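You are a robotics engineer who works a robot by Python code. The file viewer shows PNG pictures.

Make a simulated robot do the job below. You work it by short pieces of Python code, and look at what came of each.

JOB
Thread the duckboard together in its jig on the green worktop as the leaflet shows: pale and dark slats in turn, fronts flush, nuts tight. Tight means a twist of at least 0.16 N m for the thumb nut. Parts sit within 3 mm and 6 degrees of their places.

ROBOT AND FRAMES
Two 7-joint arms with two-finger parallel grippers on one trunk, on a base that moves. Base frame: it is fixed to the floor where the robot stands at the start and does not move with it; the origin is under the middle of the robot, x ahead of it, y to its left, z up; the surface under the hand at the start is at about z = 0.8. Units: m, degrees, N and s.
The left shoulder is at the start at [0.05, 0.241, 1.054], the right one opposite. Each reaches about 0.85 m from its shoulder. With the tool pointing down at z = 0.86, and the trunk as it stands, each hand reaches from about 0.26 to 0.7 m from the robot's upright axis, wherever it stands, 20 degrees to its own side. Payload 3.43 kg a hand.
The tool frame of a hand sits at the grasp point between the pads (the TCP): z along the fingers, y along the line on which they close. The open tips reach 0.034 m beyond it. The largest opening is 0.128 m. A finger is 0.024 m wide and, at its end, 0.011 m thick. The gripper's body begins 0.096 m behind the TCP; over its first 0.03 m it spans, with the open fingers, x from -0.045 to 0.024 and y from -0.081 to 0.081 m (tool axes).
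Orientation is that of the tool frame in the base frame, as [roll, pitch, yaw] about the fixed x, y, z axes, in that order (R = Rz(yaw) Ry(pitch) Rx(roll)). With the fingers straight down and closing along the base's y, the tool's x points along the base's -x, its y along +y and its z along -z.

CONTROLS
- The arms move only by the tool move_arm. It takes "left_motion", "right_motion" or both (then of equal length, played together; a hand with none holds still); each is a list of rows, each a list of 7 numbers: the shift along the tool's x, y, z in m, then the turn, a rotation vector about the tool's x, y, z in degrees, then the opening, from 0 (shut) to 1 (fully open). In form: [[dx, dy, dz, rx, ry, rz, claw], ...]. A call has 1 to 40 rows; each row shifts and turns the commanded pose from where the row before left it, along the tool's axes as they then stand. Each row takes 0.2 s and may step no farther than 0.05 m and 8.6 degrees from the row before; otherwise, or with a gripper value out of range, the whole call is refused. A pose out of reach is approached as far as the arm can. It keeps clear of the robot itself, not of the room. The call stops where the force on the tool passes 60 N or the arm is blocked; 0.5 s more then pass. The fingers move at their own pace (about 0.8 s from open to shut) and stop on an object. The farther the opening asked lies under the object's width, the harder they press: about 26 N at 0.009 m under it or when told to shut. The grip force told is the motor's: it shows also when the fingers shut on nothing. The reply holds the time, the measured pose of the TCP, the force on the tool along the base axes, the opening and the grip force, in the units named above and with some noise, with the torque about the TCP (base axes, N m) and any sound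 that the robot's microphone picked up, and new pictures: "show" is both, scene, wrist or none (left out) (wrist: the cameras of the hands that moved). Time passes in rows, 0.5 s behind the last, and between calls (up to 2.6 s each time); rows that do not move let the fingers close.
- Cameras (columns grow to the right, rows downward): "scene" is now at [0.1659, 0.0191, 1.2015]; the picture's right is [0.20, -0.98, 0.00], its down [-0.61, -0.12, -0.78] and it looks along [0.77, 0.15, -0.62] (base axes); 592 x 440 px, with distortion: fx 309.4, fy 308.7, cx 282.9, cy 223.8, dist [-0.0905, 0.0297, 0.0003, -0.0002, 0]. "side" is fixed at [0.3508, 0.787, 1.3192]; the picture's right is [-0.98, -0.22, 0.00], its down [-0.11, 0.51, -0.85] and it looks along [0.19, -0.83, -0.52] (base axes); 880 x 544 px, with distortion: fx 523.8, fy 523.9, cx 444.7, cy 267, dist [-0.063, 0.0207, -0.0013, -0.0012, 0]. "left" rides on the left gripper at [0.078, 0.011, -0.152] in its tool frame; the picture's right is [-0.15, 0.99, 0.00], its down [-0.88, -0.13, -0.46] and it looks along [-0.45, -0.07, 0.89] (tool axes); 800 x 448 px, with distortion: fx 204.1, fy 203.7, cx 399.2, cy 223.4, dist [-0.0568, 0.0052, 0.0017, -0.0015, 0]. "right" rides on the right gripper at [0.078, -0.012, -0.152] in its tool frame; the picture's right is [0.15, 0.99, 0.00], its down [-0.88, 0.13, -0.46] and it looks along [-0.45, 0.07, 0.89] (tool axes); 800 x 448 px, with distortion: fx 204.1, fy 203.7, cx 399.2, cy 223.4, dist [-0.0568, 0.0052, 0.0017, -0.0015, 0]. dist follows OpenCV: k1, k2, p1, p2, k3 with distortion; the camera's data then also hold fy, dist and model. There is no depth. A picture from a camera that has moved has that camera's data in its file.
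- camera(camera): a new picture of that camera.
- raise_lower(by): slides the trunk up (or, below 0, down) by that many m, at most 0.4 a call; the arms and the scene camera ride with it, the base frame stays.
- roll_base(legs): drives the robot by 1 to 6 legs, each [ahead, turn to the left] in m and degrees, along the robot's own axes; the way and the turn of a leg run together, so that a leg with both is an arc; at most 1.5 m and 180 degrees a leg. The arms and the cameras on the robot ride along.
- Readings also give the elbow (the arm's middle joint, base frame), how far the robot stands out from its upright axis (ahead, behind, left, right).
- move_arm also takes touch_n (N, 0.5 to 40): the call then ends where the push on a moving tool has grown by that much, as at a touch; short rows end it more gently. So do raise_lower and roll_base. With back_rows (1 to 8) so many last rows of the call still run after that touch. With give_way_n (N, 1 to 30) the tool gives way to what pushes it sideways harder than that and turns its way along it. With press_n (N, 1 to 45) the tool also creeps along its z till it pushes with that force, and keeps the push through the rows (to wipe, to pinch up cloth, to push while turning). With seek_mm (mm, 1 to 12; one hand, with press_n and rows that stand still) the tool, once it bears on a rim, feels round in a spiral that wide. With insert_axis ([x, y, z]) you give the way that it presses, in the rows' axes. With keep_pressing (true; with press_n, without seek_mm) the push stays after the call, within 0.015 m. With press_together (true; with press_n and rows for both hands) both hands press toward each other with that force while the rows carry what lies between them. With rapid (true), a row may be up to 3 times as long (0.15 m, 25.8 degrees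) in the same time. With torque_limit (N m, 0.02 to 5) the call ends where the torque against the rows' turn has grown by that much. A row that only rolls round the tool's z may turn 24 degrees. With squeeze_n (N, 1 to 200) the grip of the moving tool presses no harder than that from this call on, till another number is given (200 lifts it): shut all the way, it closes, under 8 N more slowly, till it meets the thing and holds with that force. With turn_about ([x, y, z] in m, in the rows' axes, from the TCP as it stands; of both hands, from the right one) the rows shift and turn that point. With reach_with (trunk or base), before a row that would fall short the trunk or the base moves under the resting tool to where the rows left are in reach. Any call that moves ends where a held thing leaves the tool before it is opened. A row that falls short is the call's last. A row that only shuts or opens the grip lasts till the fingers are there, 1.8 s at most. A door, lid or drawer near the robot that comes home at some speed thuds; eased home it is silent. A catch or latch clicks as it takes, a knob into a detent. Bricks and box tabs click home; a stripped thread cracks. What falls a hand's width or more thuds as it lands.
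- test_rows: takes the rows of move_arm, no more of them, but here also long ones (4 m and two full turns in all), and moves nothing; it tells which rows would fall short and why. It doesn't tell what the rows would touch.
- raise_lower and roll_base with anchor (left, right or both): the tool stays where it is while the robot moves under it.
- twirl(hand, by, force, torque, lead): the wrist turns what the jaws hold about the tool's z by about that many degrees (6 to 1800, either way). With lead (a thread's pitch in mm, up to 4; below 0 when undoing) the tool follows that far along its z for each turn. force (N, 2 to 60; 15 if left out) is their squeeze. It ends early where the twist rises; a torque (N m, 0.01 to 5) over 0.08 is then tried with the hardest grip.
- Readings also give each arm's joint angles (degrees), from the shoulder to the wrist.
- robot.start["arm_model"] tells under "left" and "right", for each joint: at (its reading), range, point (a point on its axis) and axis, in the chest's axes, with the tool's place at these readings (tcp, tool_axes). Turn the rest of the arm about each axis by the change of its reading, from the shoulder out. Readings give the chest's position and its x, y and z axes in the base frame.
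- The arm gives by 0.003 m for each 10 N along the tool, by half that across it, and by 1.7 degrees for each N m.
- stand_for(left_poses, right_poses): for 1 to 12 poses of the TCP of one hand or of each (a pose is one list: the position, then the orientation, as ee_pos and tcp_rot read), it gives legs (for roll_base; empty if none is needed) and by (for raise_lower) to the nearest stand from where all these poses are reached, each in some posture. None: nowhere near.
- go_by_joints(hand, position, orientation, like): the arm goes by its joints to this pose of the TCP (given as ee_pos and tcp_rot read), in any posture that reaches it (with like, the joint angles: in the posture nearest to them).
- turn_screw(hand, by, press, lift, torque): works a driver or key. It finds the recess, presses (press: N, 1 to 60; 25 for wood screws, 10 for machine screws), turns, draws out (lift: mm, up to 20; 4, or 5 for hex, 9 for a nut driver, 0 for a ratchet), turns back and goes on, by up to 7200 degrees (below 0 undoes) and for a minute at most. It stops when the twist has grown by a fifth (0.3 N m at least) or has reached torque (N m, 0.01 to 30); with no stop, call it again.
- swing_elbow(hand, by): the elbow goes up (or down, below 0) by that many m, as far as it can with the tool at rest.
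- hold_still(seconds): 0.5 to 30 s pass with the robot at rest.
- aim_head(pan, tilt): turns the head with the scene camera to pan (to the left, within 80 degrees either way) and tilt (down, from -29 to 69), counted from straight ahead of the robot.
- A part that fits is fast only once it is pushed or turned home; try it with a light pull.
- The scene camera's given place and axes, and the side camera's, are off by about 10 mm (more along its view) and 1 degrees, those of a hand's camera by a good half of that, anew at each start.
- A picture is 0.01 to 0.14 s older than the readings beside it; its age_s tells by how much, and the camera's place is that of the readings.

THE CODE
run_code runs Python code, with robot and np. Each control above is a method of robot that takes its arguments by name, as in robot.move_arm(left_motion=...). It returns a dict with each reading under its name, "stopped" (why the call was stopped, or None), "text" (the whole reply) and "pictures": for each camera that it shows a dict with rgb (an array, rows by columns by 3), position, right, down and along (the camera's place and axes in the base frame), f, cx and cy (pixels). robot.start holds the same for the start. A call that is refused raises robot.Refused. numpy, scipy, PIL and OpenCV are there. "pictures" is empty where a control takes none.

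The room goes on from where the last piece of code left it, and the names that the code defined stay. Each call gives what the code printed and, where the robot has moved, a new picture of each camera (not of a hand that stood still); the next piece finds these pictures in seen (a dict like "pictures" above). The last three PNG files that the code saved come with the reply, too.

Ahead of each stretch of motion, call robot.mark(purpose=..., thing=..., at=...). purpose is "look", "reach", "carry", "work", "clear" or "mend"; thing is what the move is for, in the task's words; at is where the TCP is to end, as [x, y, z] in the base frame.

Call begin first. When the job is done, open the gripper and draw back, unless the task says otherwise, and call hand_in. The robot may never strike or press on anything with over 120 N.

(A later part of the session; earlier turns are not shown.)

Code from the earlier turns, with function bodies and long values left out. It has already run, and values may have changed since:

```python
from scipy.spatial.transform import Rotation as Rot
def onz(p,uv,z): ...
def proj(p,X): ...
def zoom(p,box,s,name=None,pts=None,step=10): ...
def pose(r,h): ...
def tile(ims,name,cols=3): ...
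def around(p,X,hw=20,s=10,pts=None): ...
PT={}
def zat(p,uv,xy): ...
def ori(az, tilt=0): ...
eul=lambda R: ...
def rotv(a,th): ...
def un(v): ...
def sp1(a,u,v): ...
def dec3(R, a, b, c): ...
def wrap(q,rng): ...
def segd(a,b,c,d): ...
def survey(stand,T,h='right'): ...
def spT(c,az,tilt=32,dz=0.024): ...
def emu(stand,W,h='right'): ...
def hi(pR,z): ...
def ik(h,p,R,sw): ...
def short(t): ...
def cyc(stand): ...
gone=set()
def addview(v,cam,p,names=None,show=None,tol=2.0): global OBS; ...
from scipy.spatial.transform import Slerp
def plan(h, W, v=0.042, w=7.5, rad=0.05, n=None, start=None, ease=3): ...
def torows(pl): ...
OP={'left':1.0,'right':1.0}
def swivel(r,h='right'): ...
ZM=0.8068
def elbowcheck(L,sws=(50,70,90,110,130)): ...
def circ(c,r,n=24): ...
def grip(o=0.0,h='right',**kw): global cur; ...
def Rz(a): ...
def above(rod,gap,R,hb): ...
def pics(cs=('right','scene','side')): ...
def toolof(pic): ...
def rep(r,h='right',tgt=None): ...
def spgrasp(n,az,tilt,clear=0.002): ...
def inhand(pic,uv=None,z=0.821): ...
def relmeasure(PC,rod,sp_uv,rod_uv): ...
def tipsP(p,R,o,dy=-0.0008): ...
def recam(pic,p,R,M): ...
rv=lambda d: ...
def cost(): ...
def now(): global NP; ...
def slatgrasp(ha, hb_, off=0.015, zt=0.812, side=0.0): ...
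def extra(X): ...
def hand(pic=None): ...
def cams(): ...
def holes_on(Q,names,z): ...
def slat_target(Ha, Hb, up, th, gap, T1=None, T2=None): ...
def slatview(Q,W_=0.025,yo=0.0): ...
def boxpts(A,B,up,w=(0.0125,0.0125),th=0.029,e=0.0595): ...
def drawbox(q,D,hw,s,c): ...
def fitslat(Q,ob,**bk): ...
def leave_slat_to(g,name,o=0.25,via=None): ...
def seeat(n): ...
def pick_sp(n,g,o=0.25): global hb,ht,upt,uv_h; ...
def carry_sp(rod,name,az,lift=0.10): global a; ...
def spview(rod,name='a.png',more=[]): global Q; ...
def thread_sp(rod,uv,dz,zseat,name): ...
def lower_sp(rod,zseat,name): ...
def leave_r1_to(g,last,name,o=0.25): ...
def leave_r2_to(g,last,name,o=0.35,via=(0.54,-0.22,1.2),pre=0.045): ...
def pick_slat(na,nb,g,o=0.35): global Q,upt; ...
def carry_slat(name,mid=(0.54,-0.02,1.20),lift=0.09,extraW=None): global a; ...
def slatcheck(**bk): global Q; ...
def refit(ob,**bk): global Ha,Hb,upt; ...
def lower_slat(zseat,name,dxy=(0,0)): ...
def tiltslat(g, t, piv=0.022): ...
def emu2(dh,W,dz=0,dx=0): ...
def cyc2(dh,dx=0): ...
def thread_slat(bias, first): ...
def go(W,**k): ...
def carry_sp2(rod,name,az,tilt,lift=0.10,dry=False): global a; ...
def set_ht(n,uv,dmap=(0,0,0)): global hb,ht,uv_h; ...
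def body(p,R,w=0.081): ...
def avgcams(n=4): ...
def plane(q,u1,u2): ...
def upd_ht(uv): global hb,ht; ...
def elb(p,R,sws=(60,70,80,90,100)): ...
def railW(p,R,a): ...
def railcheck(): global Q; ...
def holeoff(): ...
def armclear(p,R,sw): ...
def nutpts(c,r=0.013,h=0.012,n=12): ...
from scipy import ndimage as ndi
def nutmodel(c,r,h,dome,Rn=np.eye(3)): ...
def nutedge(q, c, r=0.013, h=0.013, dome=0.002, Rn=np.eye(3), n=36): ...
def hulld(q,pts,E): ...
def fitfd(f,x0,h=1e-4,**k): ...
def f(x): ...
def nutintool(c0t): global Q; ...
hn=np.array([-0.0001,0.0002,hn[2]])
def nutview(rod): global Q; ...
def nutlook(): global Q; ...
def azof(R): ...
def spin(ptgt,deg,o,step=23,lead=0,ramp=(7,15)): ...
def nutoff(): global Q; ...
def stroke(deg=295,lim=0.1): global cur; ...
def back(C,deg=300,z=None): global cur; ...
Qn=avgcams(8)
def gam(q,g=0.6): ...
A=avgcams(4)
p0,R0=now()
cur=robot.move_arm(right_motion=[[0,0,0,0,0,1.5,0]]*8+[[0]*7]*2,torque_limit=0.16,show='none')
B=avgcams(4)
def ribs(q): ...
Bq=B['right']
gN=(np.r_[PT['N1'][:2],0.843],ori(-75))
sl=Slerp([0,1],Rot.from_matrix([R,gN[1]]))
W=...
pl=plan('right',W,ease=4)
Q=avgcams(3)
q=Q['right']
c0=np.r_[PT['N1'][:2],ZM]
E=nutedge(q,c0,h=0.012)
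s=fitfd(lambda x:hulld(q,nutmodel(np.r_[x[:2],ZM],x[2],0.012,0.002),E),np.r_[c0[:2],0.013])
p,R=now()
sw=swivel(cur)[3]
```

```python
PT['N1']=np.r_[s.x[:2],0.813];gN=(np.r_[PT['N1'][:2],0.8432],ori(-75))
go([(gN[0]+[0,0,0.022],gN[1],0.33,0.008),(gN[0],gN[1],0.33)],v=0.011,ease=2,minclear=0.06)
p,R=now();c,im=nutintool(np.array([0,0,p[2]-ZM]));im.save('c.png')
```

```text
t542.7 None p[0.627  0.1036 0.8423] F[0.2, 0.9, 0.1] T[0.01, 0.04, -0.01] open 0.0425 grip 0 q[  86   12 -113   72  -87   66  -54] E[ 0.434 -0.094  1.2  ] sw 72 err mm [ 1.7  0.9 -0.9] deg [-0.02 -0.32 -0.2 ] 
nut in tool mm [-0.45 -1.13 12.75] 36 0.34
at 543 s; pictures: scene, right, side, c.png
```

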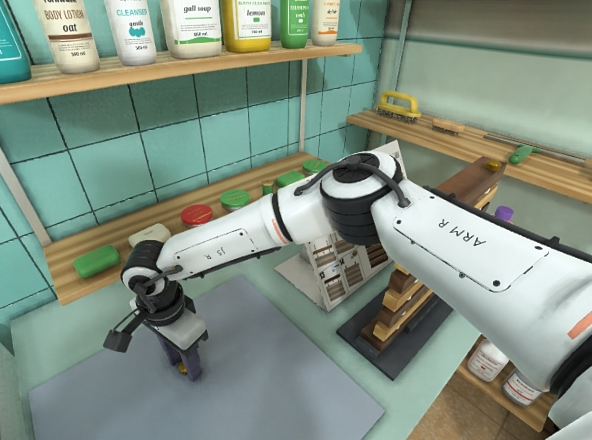

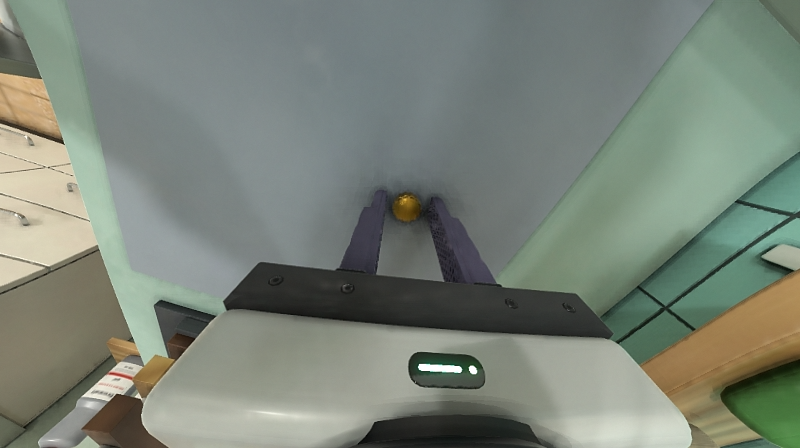

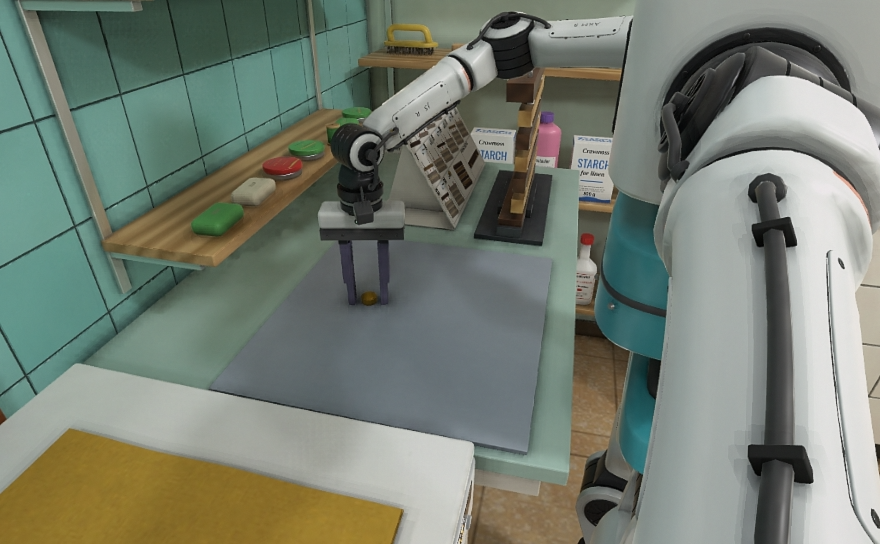

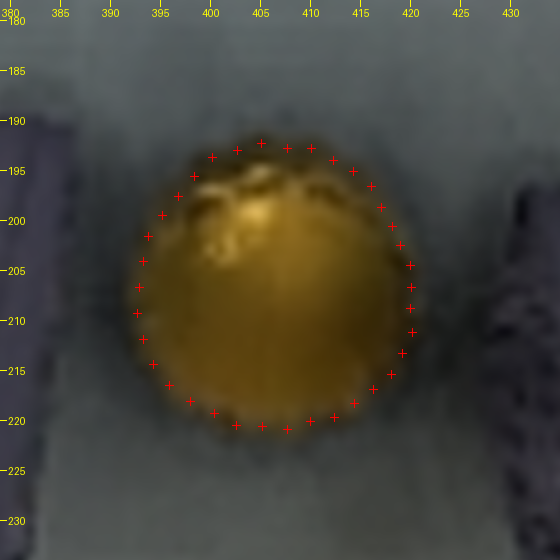

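```python
grip(0.0);assert 0.022<cur['right_opening']<0.028
p,R=now();hn,im=nutintool(np.array([0,0,p[2]-ZM]));gone.add('N1')
Rp=ori(-66);a=(PT['R1t']+[0,0,0.054]-Rp@hn,Rp);sl=Slerp([0,1],Rot.from_matrix([R,Rp]))
W=[(p+[-0.005,0,0.10],R,0,0.06),((0.49,-0.12,1.215),sl(0.8).as_matrix(),0,0.1),(a[0],Rp,0)]
robot.mark(purpose='carry',thing='second thumb nut',at=list(PT['R1t']-Rp@hn))
go(W,ease=4,hold=2,minclear=0.06)
hn2,im2=nutintool(hn);p,R=now()
print('pred bottom-rod',((p+R@hn-PT['R1t'])*1e3).round(1),'rod uv',proj(Q['right'],PT['R1t']))
tile([im,around(Q['right'],PT['R1t'],hw=20,s=14,pts=np.r_[circ(PT['R1t'],0.003,8),[PT['R1t']]]),im2],'c.png',3)
```

```text
t543.8 None p[0.6274 0.1034 0.8425] F[0.6, 0.3, -0.4] T[0.04, 0.02, 0.02] open 0.0260 grip 26 q[  86   11 -113   72  -87   66  -55] E[ 0.433 -0.096  1.198] sw 73 
nut in tool mm [-0.61  0.09 12.62] 36 0.35
t547.9 None p[ 0.4052 -0.2531  1.2232] F[-0.6, 0.6, -0.5] T[-0.05, -0.05, -0.04] open 0.0260 grip 26 q[ 158   73 -128   97  -68  115 -102] E[ 0.135 -0.296  1.322] sw 98 err mm [-1.  -1.2  1.2] deg [ 0.17 -0.14 -0.1 ] 
nut in tool mm [-0.38  0.32 12.5 ] 32 1.14
pred bottom-rod [-0.9 -1.1 55.2] rod uv [406.74   187.3897]
at 548 s; pictures: scene, right, side, c.png
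```

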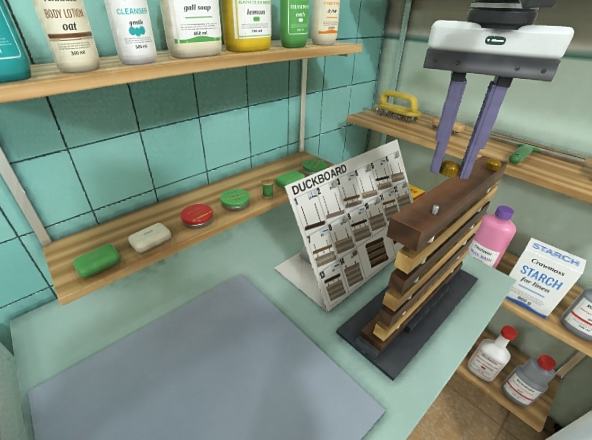

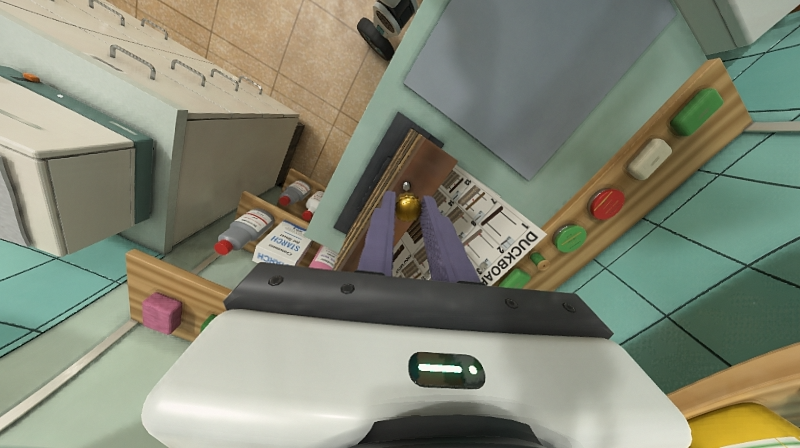

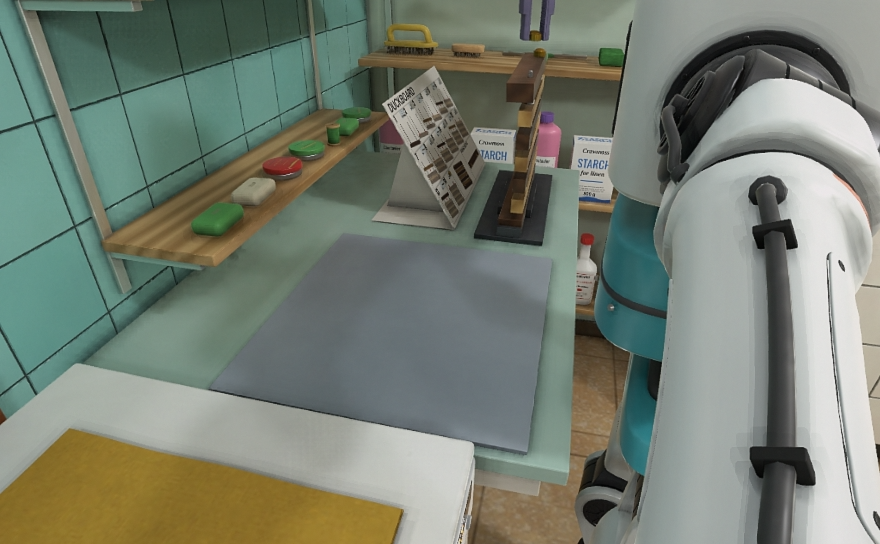

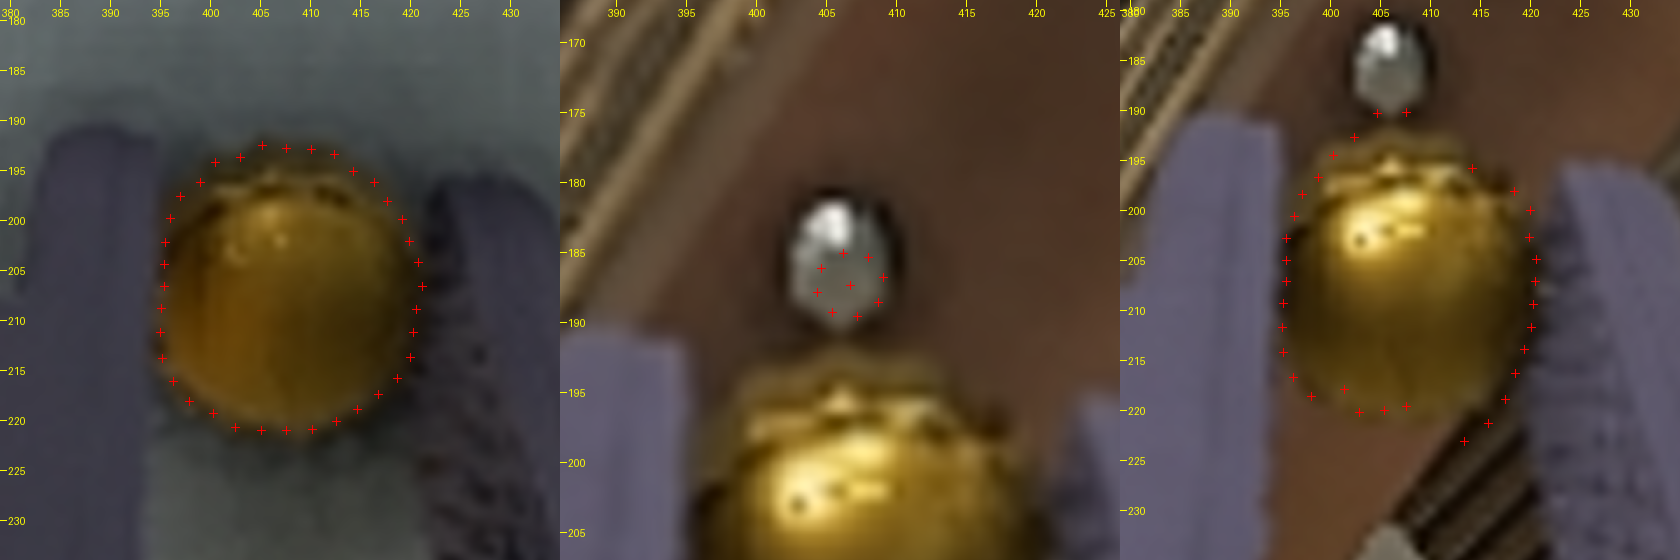

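```python
X=onz(Q['right'],np.array([406.0,187.3]),PT['R1t'][2]);print(X,(X-PT['R1t'])*1e3)
RT=np.r_[(0.6*X+0.4*PT['R1t'])[:2],PT['R1t'][2]]
go([(RT+[0,0,0.005]-Rp@hn,Rp,0)],v=0.012,ease=3,hold=1,minclear=0)
def nutview(rod):
    global Q
    Q=avgcams(4);p,R=now();b=p+R@hn;print('pred bottom-RT',((b-RT)*1e3).round(1))
    pts=np.r_[circ(b,0.013,12),circ(b+[0,0,0.012],0.013,12),[PT[rod]],[PT[rod]-[0,0,0.012]]]
    tile([around(gam(Q[c],0.75),b,hw=h,s=380/h,pts=pts) for c,h in(('scene',24),('side',17))],'c.png',2)
nutview('R1t')
```

```text
[ 0.4057 -0.2528  1.1323] [-0.8499 -0.3862  0.    ]
t549.7 None p[ 0.406  -0.2538  1.1712] F[-0.4, 0.3, -0.5] T[-0.02, 0.0, 0.01] open 0.0260 grip 26 q[ 148   79 -122  104  -74  112 -100] E[ 0.131 -0.303  1.286] sw 100 err mm [ 0.3 -1.7 -1.8] deg [ 0.21 -0.23  0.3 ] 
pred bottom-RT [ 0.4 -1.6  3.2]
at 550 s; pictures: scene, right, side, c.png
```

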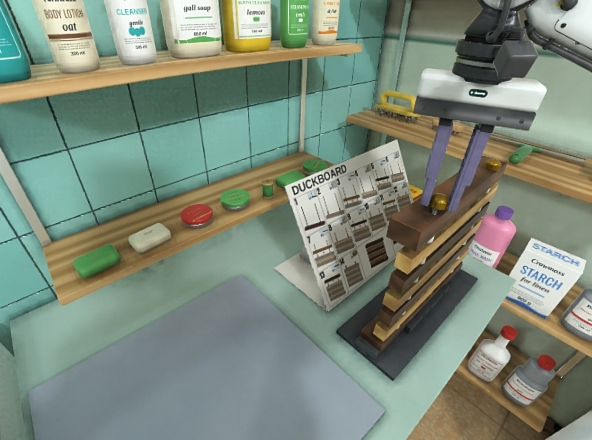

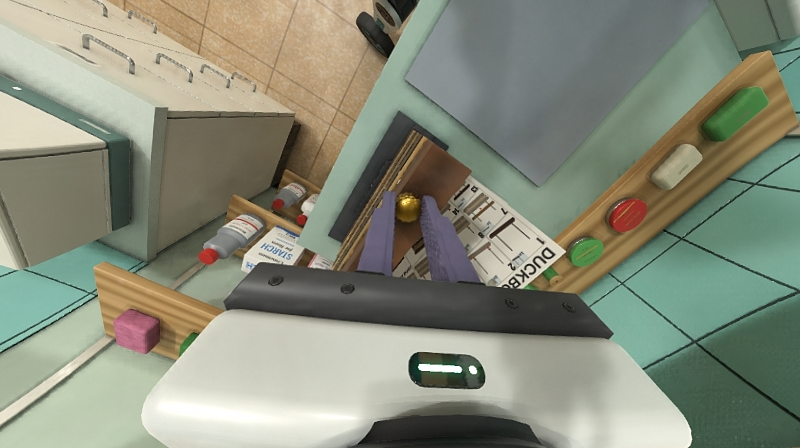

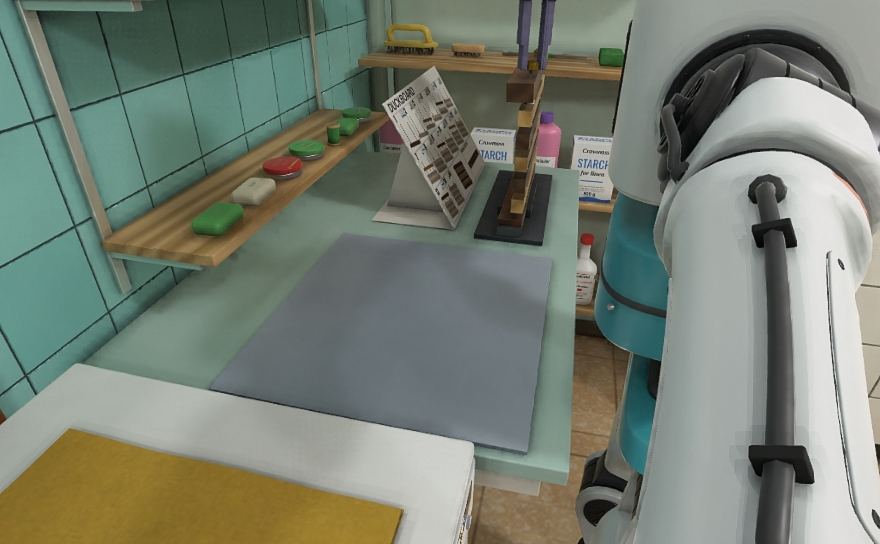

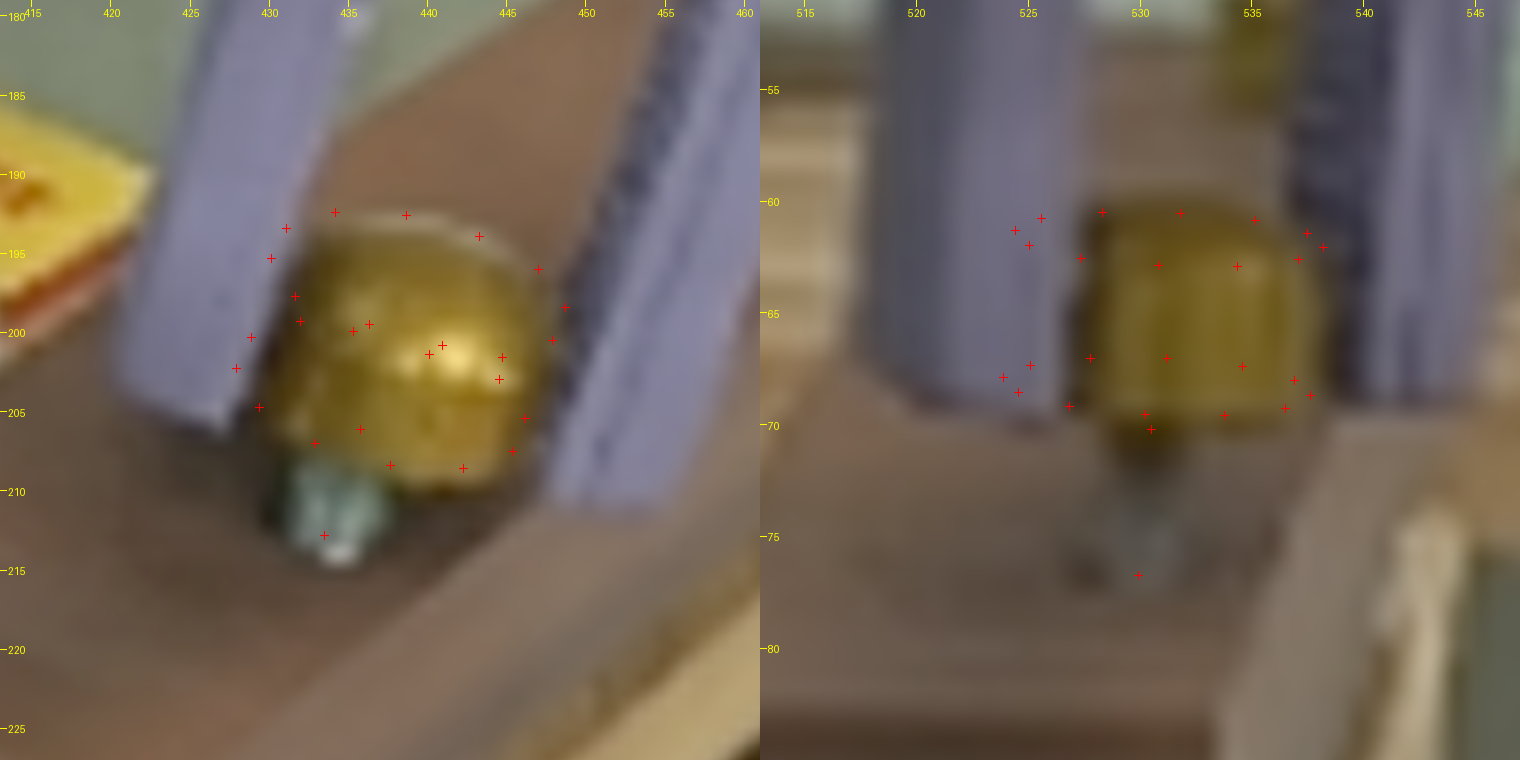

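```python
p,R=now();d=np.array([0.0007,0.0012,0])
go([(p+d+[0,0,-0.0003],R,0,0.0),(p+d+[0,0,-0.012],R,0)],v=0.001,ease=1,minclear=0,kw=dict(touch_n=4))
nutview('R1t')
```

```text
t553.0 stopped in row 14 (right hand): the force on the tool changed by as much as was asked; the commanded pose now lies on the row's line, as far along as the tool got p[ 0.4063 -0.2522  1.1635] F[0.1, -0.1, -0.1] T[0.02, 0.02, -0.02] open 0.0260 grip 27 q[ 147   80 -122  104  -74  112 -100] E[ 0.134 -0.302  1.283] sw 99 err mm [-0.4  0.4  4.3] deg [-0.39  0.37  0.1 ] ["stopped in row 14 (right hand): the force on the tool changed by as much as was asked; the commanded pose now lies on the row's line, as far along as the tool got"]
pred bottom-RT [ 0.5 -0.2 -4.5]
at 553 s; pictures: scene, right, side, c.png
```

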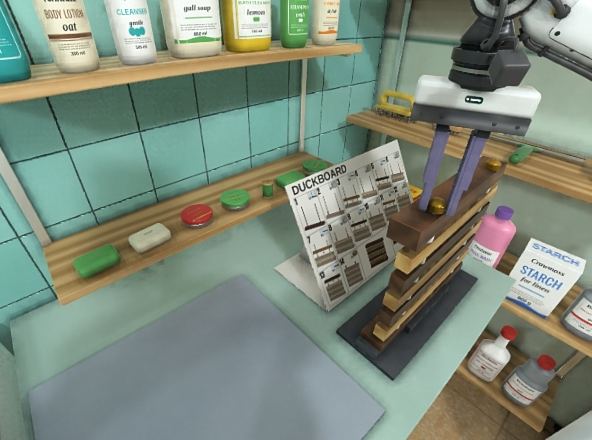

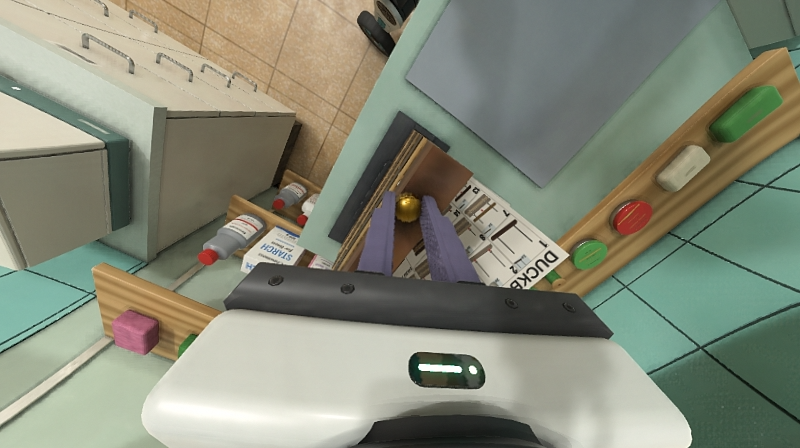

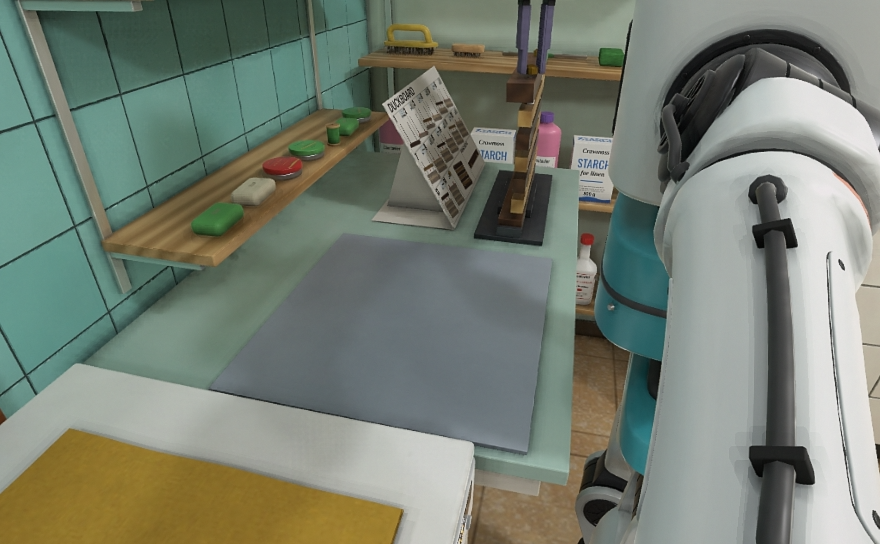

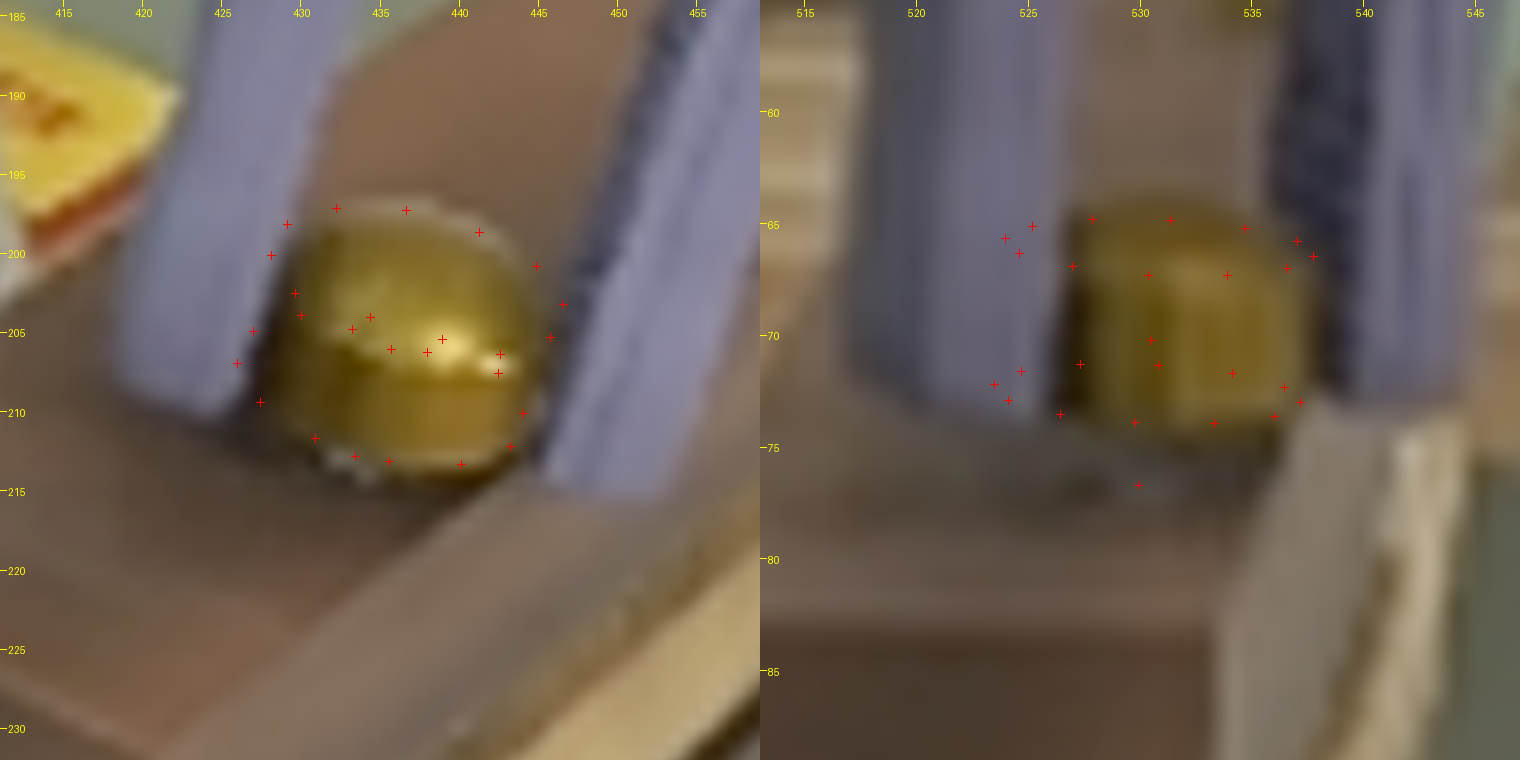

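```python
rows=spin(None,250,0.0,step=20)
print(robot.test_rows(right_motion=rows)['text'][:200])
p0,R0=now()
robot.mark(purpose='work',thing='second thumb nut',at=list(p0-[0,0,0.006]))
cur=robot.move_arm(right_motion=rows,press_n=5,torque_limit=0.15,show='none');rep(cur)
p,R=now();print('moved mm',((p-p0)*1e3).round(1),'turned',(azof(R0)-azof(R))%360)
def nutlook():
    global Q
    Q=avgcams(4);p,R=now();b=p+R@hn
    pts=np.r_[circ(b,0.013,12),circ(b+[0,0,0.012],0.013,12),[np.r_[b[:2],1.1205]]]
    tile([around(gam(Q[c],0.75),b+[0,0,0.004],hw=h,s=280/h,pts=pts) for c,h in(('right',28),('scene',24),('side',17))],'c.png',3);print('pred bottom',b)
nutlook()
```

```text
every row is in reach
t556.4 None p[ 0.4061 -0.2536  1.1617] F[0.1, -3.4, 3.7] T[-0.18, -0.01, 0.02] open 0.0260 grip 26 q[ 136   81 -109  104  -76  114  151] E[ 0.139 -0.302  1.276] sw 102 
moved mm [-0.2 -1.4 -1.8] turned 250.20000000000002
pred bottom [ 0.4065 -0.2532  1.126 ]
at 556 s; pictures: scene, right, side, c.png
```

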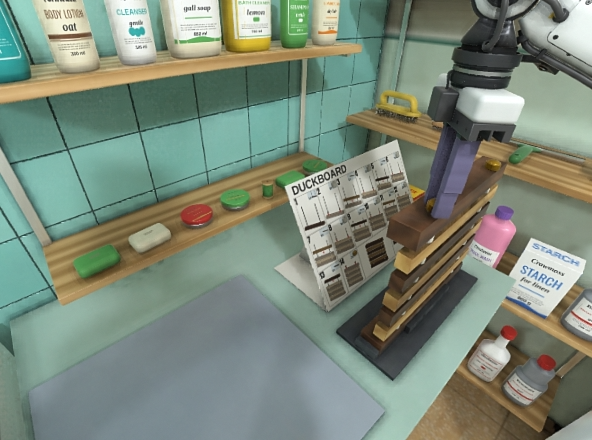

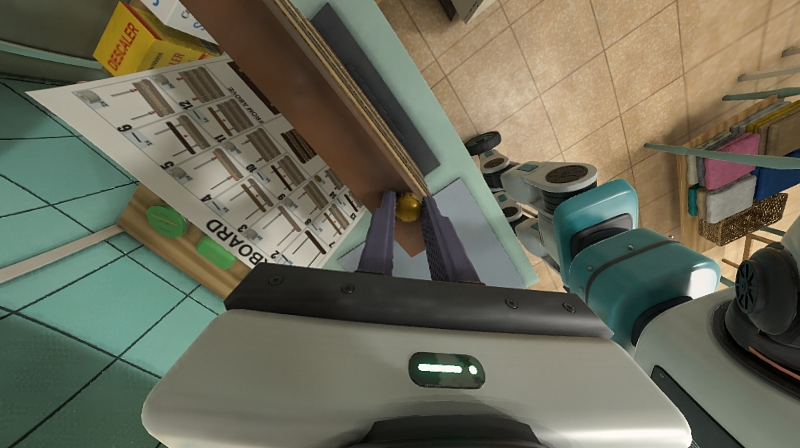

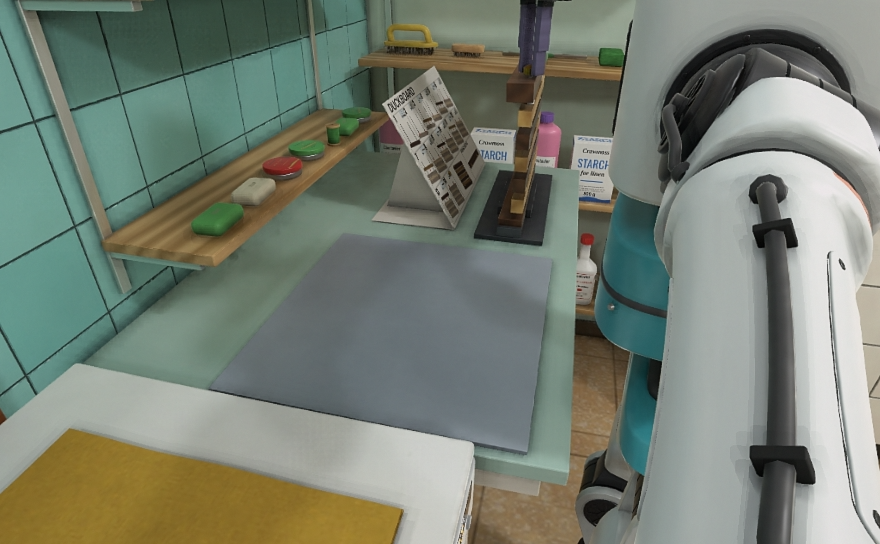

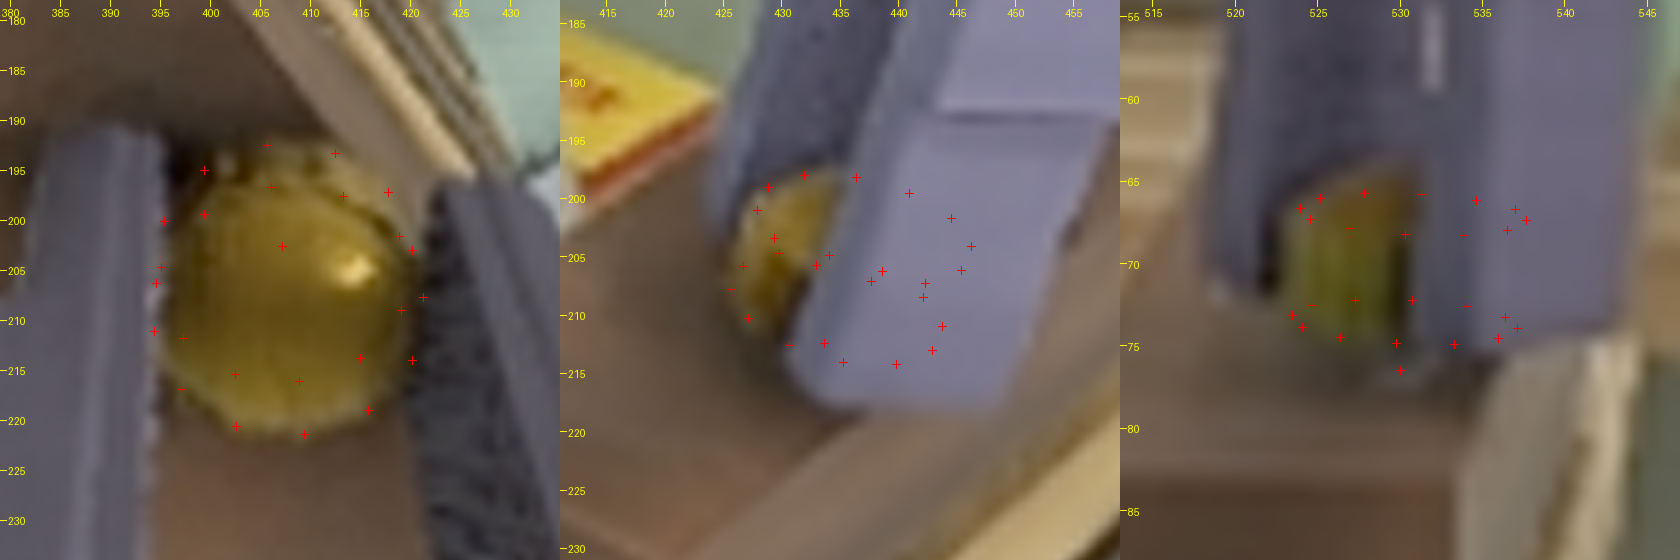

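```python
C1=np.array([0.4063,-0.2530]);hn=np.array([0,0.0002,0.0365])
back(C1,303,z=1.1622);nutlook()
```

```text
t561.0 None p[ 0.4079 -0.2509  1.1603] F[0.0, 0.4, 0.5] T[-0.02, 0.0, -0.01] open 0.0399 grip 0 q[ 123   81  -95  105  -77  115 -152] E[ 0.143 -0.304  1.264] sw 104 
pred bottom [ 0.4079 -0.2507  1.1238]
at 561 s; pictures: scene, right, side, c.png
```

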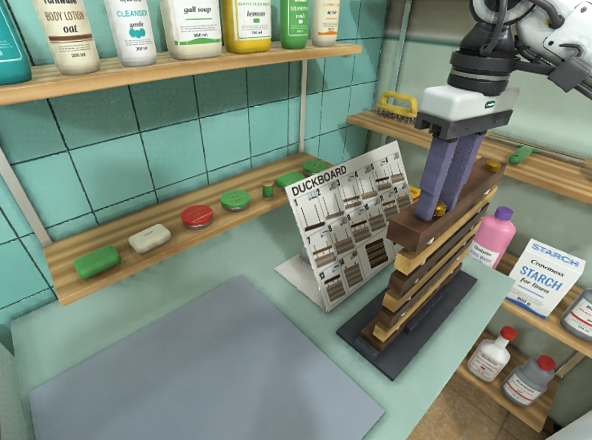

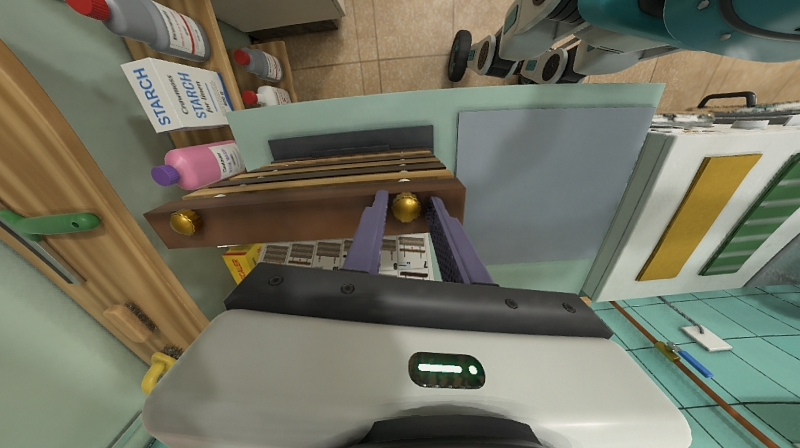

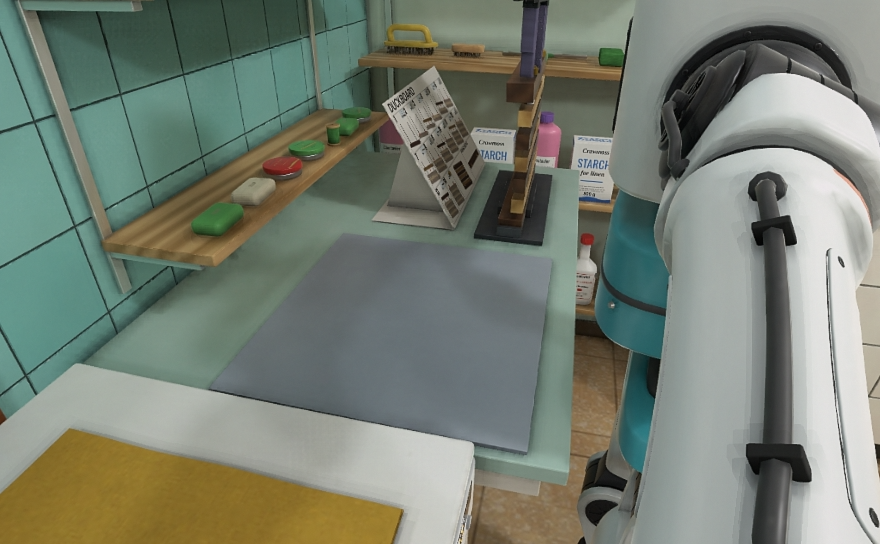

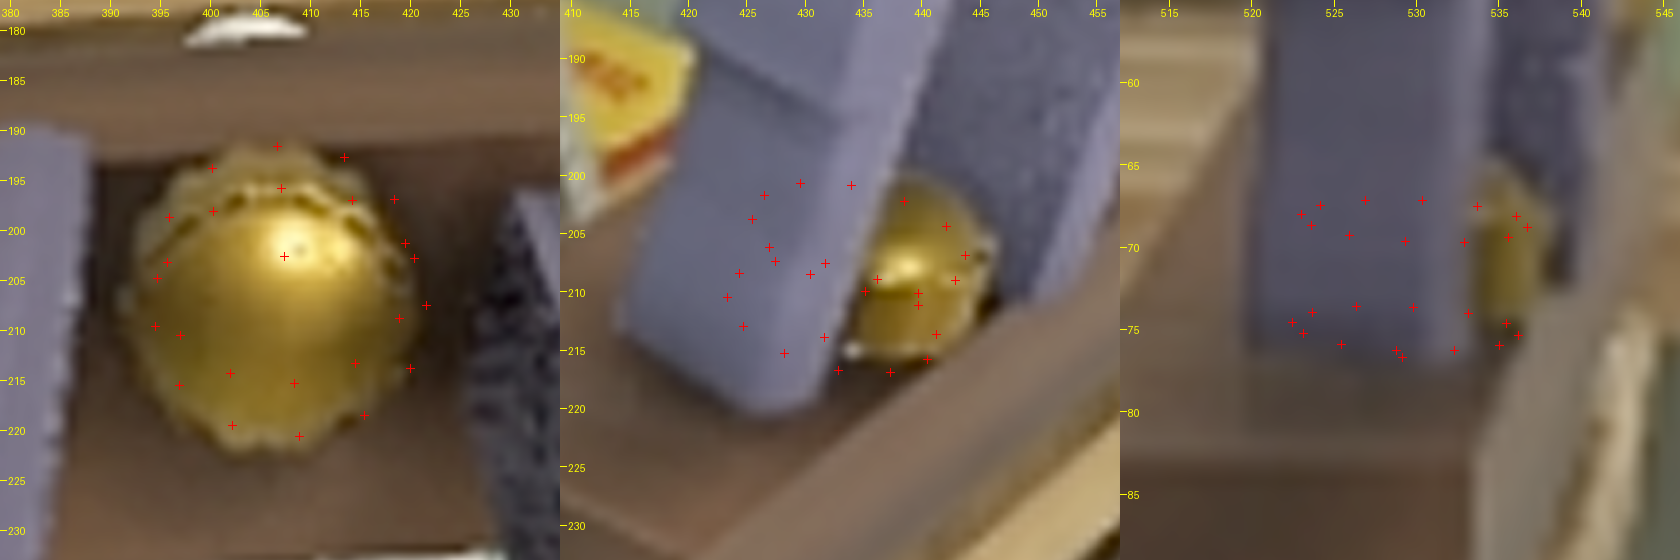

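```python
def close(dw,sq=200):
    global cur
    p,R=now();r=R.T@np.array(dw)
    cur=robot.move_arm(right_motion=[[float(r[0]),float(r[1]),float(r[2]),0,0,0,0.27],[0,0,0,0,0,0,0.0]],squeeze_n=sq,show='none');OP['right']=0;rep(cur)
close([-0.0009,-0.0020,0.0013],18)
stroke(298,0.09)
```

```text
t562.0 None p[ 0.4053 -0.2522  1.1615] F[-0.8, 2.8, -0.1] T[0.03, 0.0, 0.02] open 0.0259 grip 16 q[ 123   81  -95  105  -77  115 -152] E[ 0.139 -0.31   1.267] sw 104 
t566.3 None p[ 0.406  -0.2532  1.1612] F[-0.5, -0.8, 2.6] T[0.01, 0.03, -0.03] open 0.0256 grip 16 q[ 130   82 -103  105  -77  114  146] E[ 0.137 -0.306  1.271] sw 103 
moved mm [ 0.7 -1.  -0.3] turned 298.1
at 566 s; pictures: scene, right, side
```

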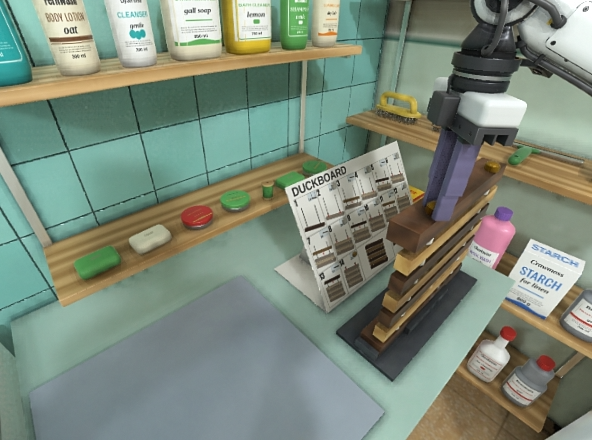

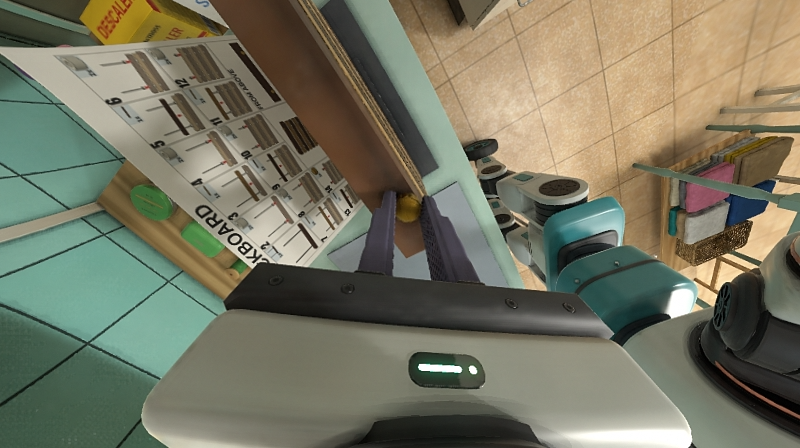

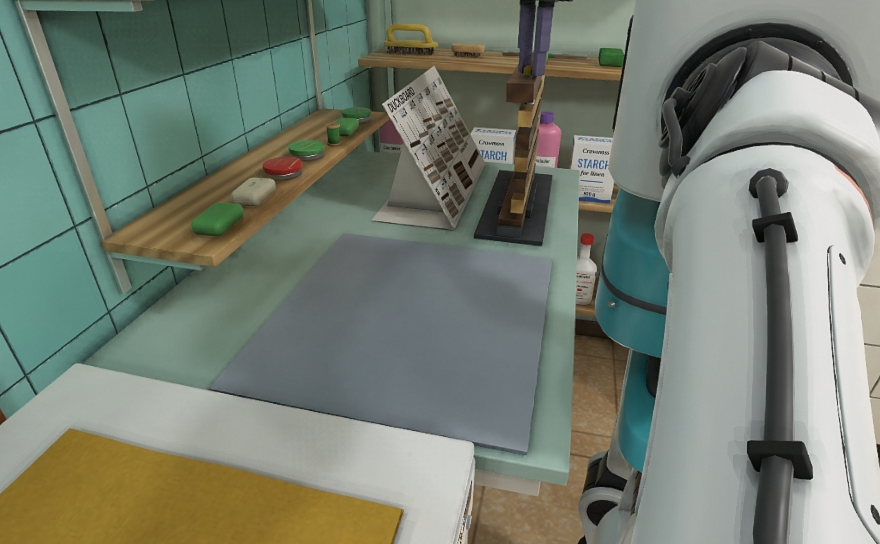

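```python
def back0(deg=298):
    global cur
    rows=[[0,0,0,0,0,0,0.31]]+spin(None,-deg,0.31)
    cur=robot.move_arm(right_motion=rows,show='none');OP['right']=0.31;rep(cur)
back0();nutlook()
```

```text
t570.5 None p[ 0.4058 -0.2538  1.1596] F[-1.0, 0.3, -0.2] T[-0.03, 0.02, 0.02] open 0.0397 grip 0 q[ 124   82  -97  105  -77  115 -152] E[ 0.139 -0.307  1.266] sw 104 
pred bottom [ 0.4059 -0.2535  1.1231]
at 571 s; pictures: scene, right, side, c.png
```

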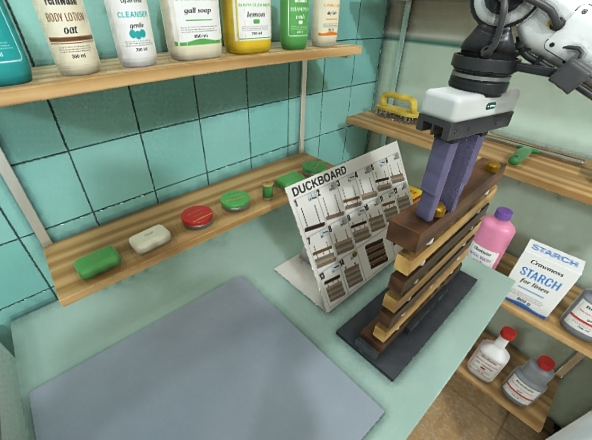

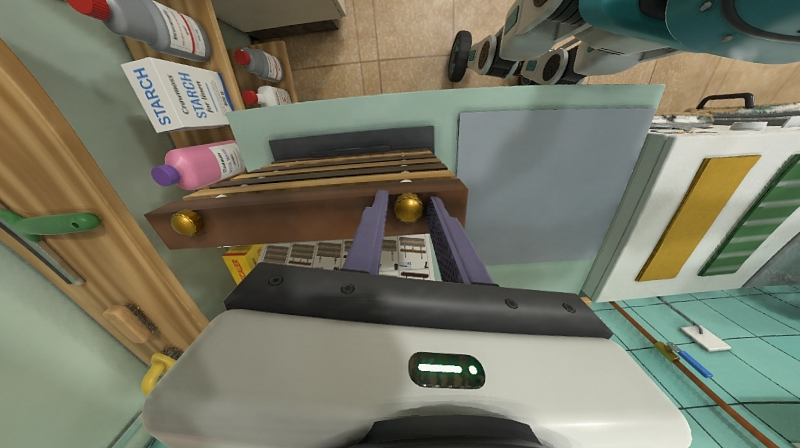

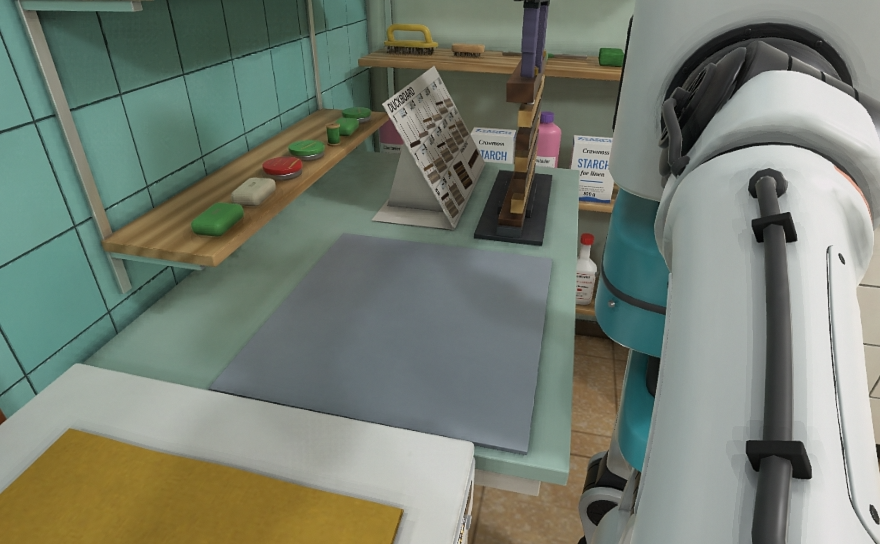

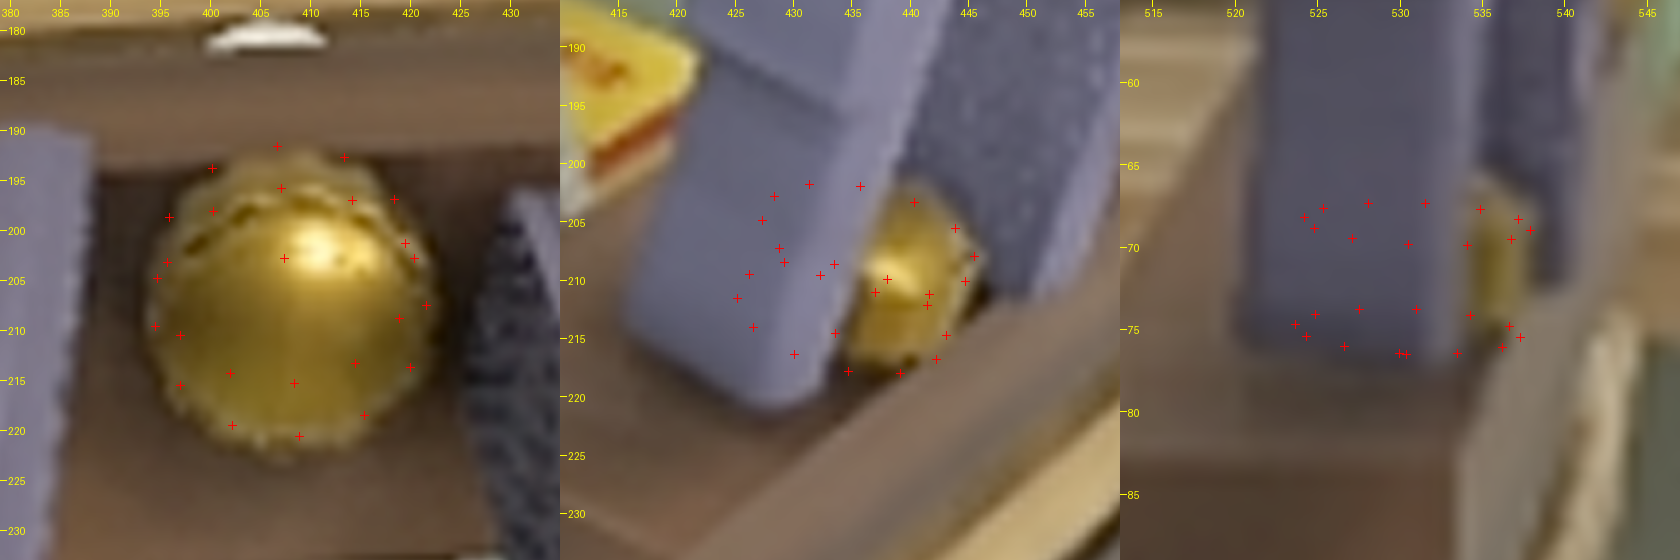

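```python
close([0.0004,0,0.0008],18)
stroke(298,0.09)
for i in range(2):
    if cur['stopped']: break
    back0();p,R=now()
    assert np.hypot(p[0]-0.4060,p[1]+0.2535)<0.002,p
    close([0.4062-p[0],-0.2535-p[1],max(0,1.1588-0.0007*i-p[2])],18)
    stroke(298,0.09)
nutlook()
```

```text
t573.6 None p[ 0.4055 -0.2523  1.1617] F[1.7, 2.2, -0.4] T[0.1, -0.05, -0.01] open 0.0259 grip 16 q[ 124   81  -97  105  -77  115 -152] E[ 0.142 -0.306  1.27 ] sw 104 
t577.4 None p[ 0.4068 -0.252   1.16  ] F[1.0, 0.0, 2.8] T[0.04, 0.02, 0.02] open 0.0254 grip 14 q[ 127   82 -100  105  -77  114  146] E[ 0.14  -0.305  1.271] sw 103 
moved mm [ 1.3  0.3 -1.7] turned 298.09999999999997
t581.5 None p[ 0.4081 -0.2527  1.1585] F[0.0, 0.5, 0.2] T[-0.03, -0.03, 0.0] open 0.0393 grip 0 q[ 120   82  -93  105  -78  115 -152] E[ 0.143 -0.309  1.265] sw 104 
Traceback (most recent call last):
  File "code154", line 6, in <module>
    assert np.hypot(p[0]-0.4060,p[1]+0.2535)<0.002,p
           ^^^^^^^^^^^^^^^^^^^^^^^^^^^^^^^^^^^^^^^
AssertionError: [ 0.4081 -0.2527  1.1585]
at 581 s; pictures: scene, side
```

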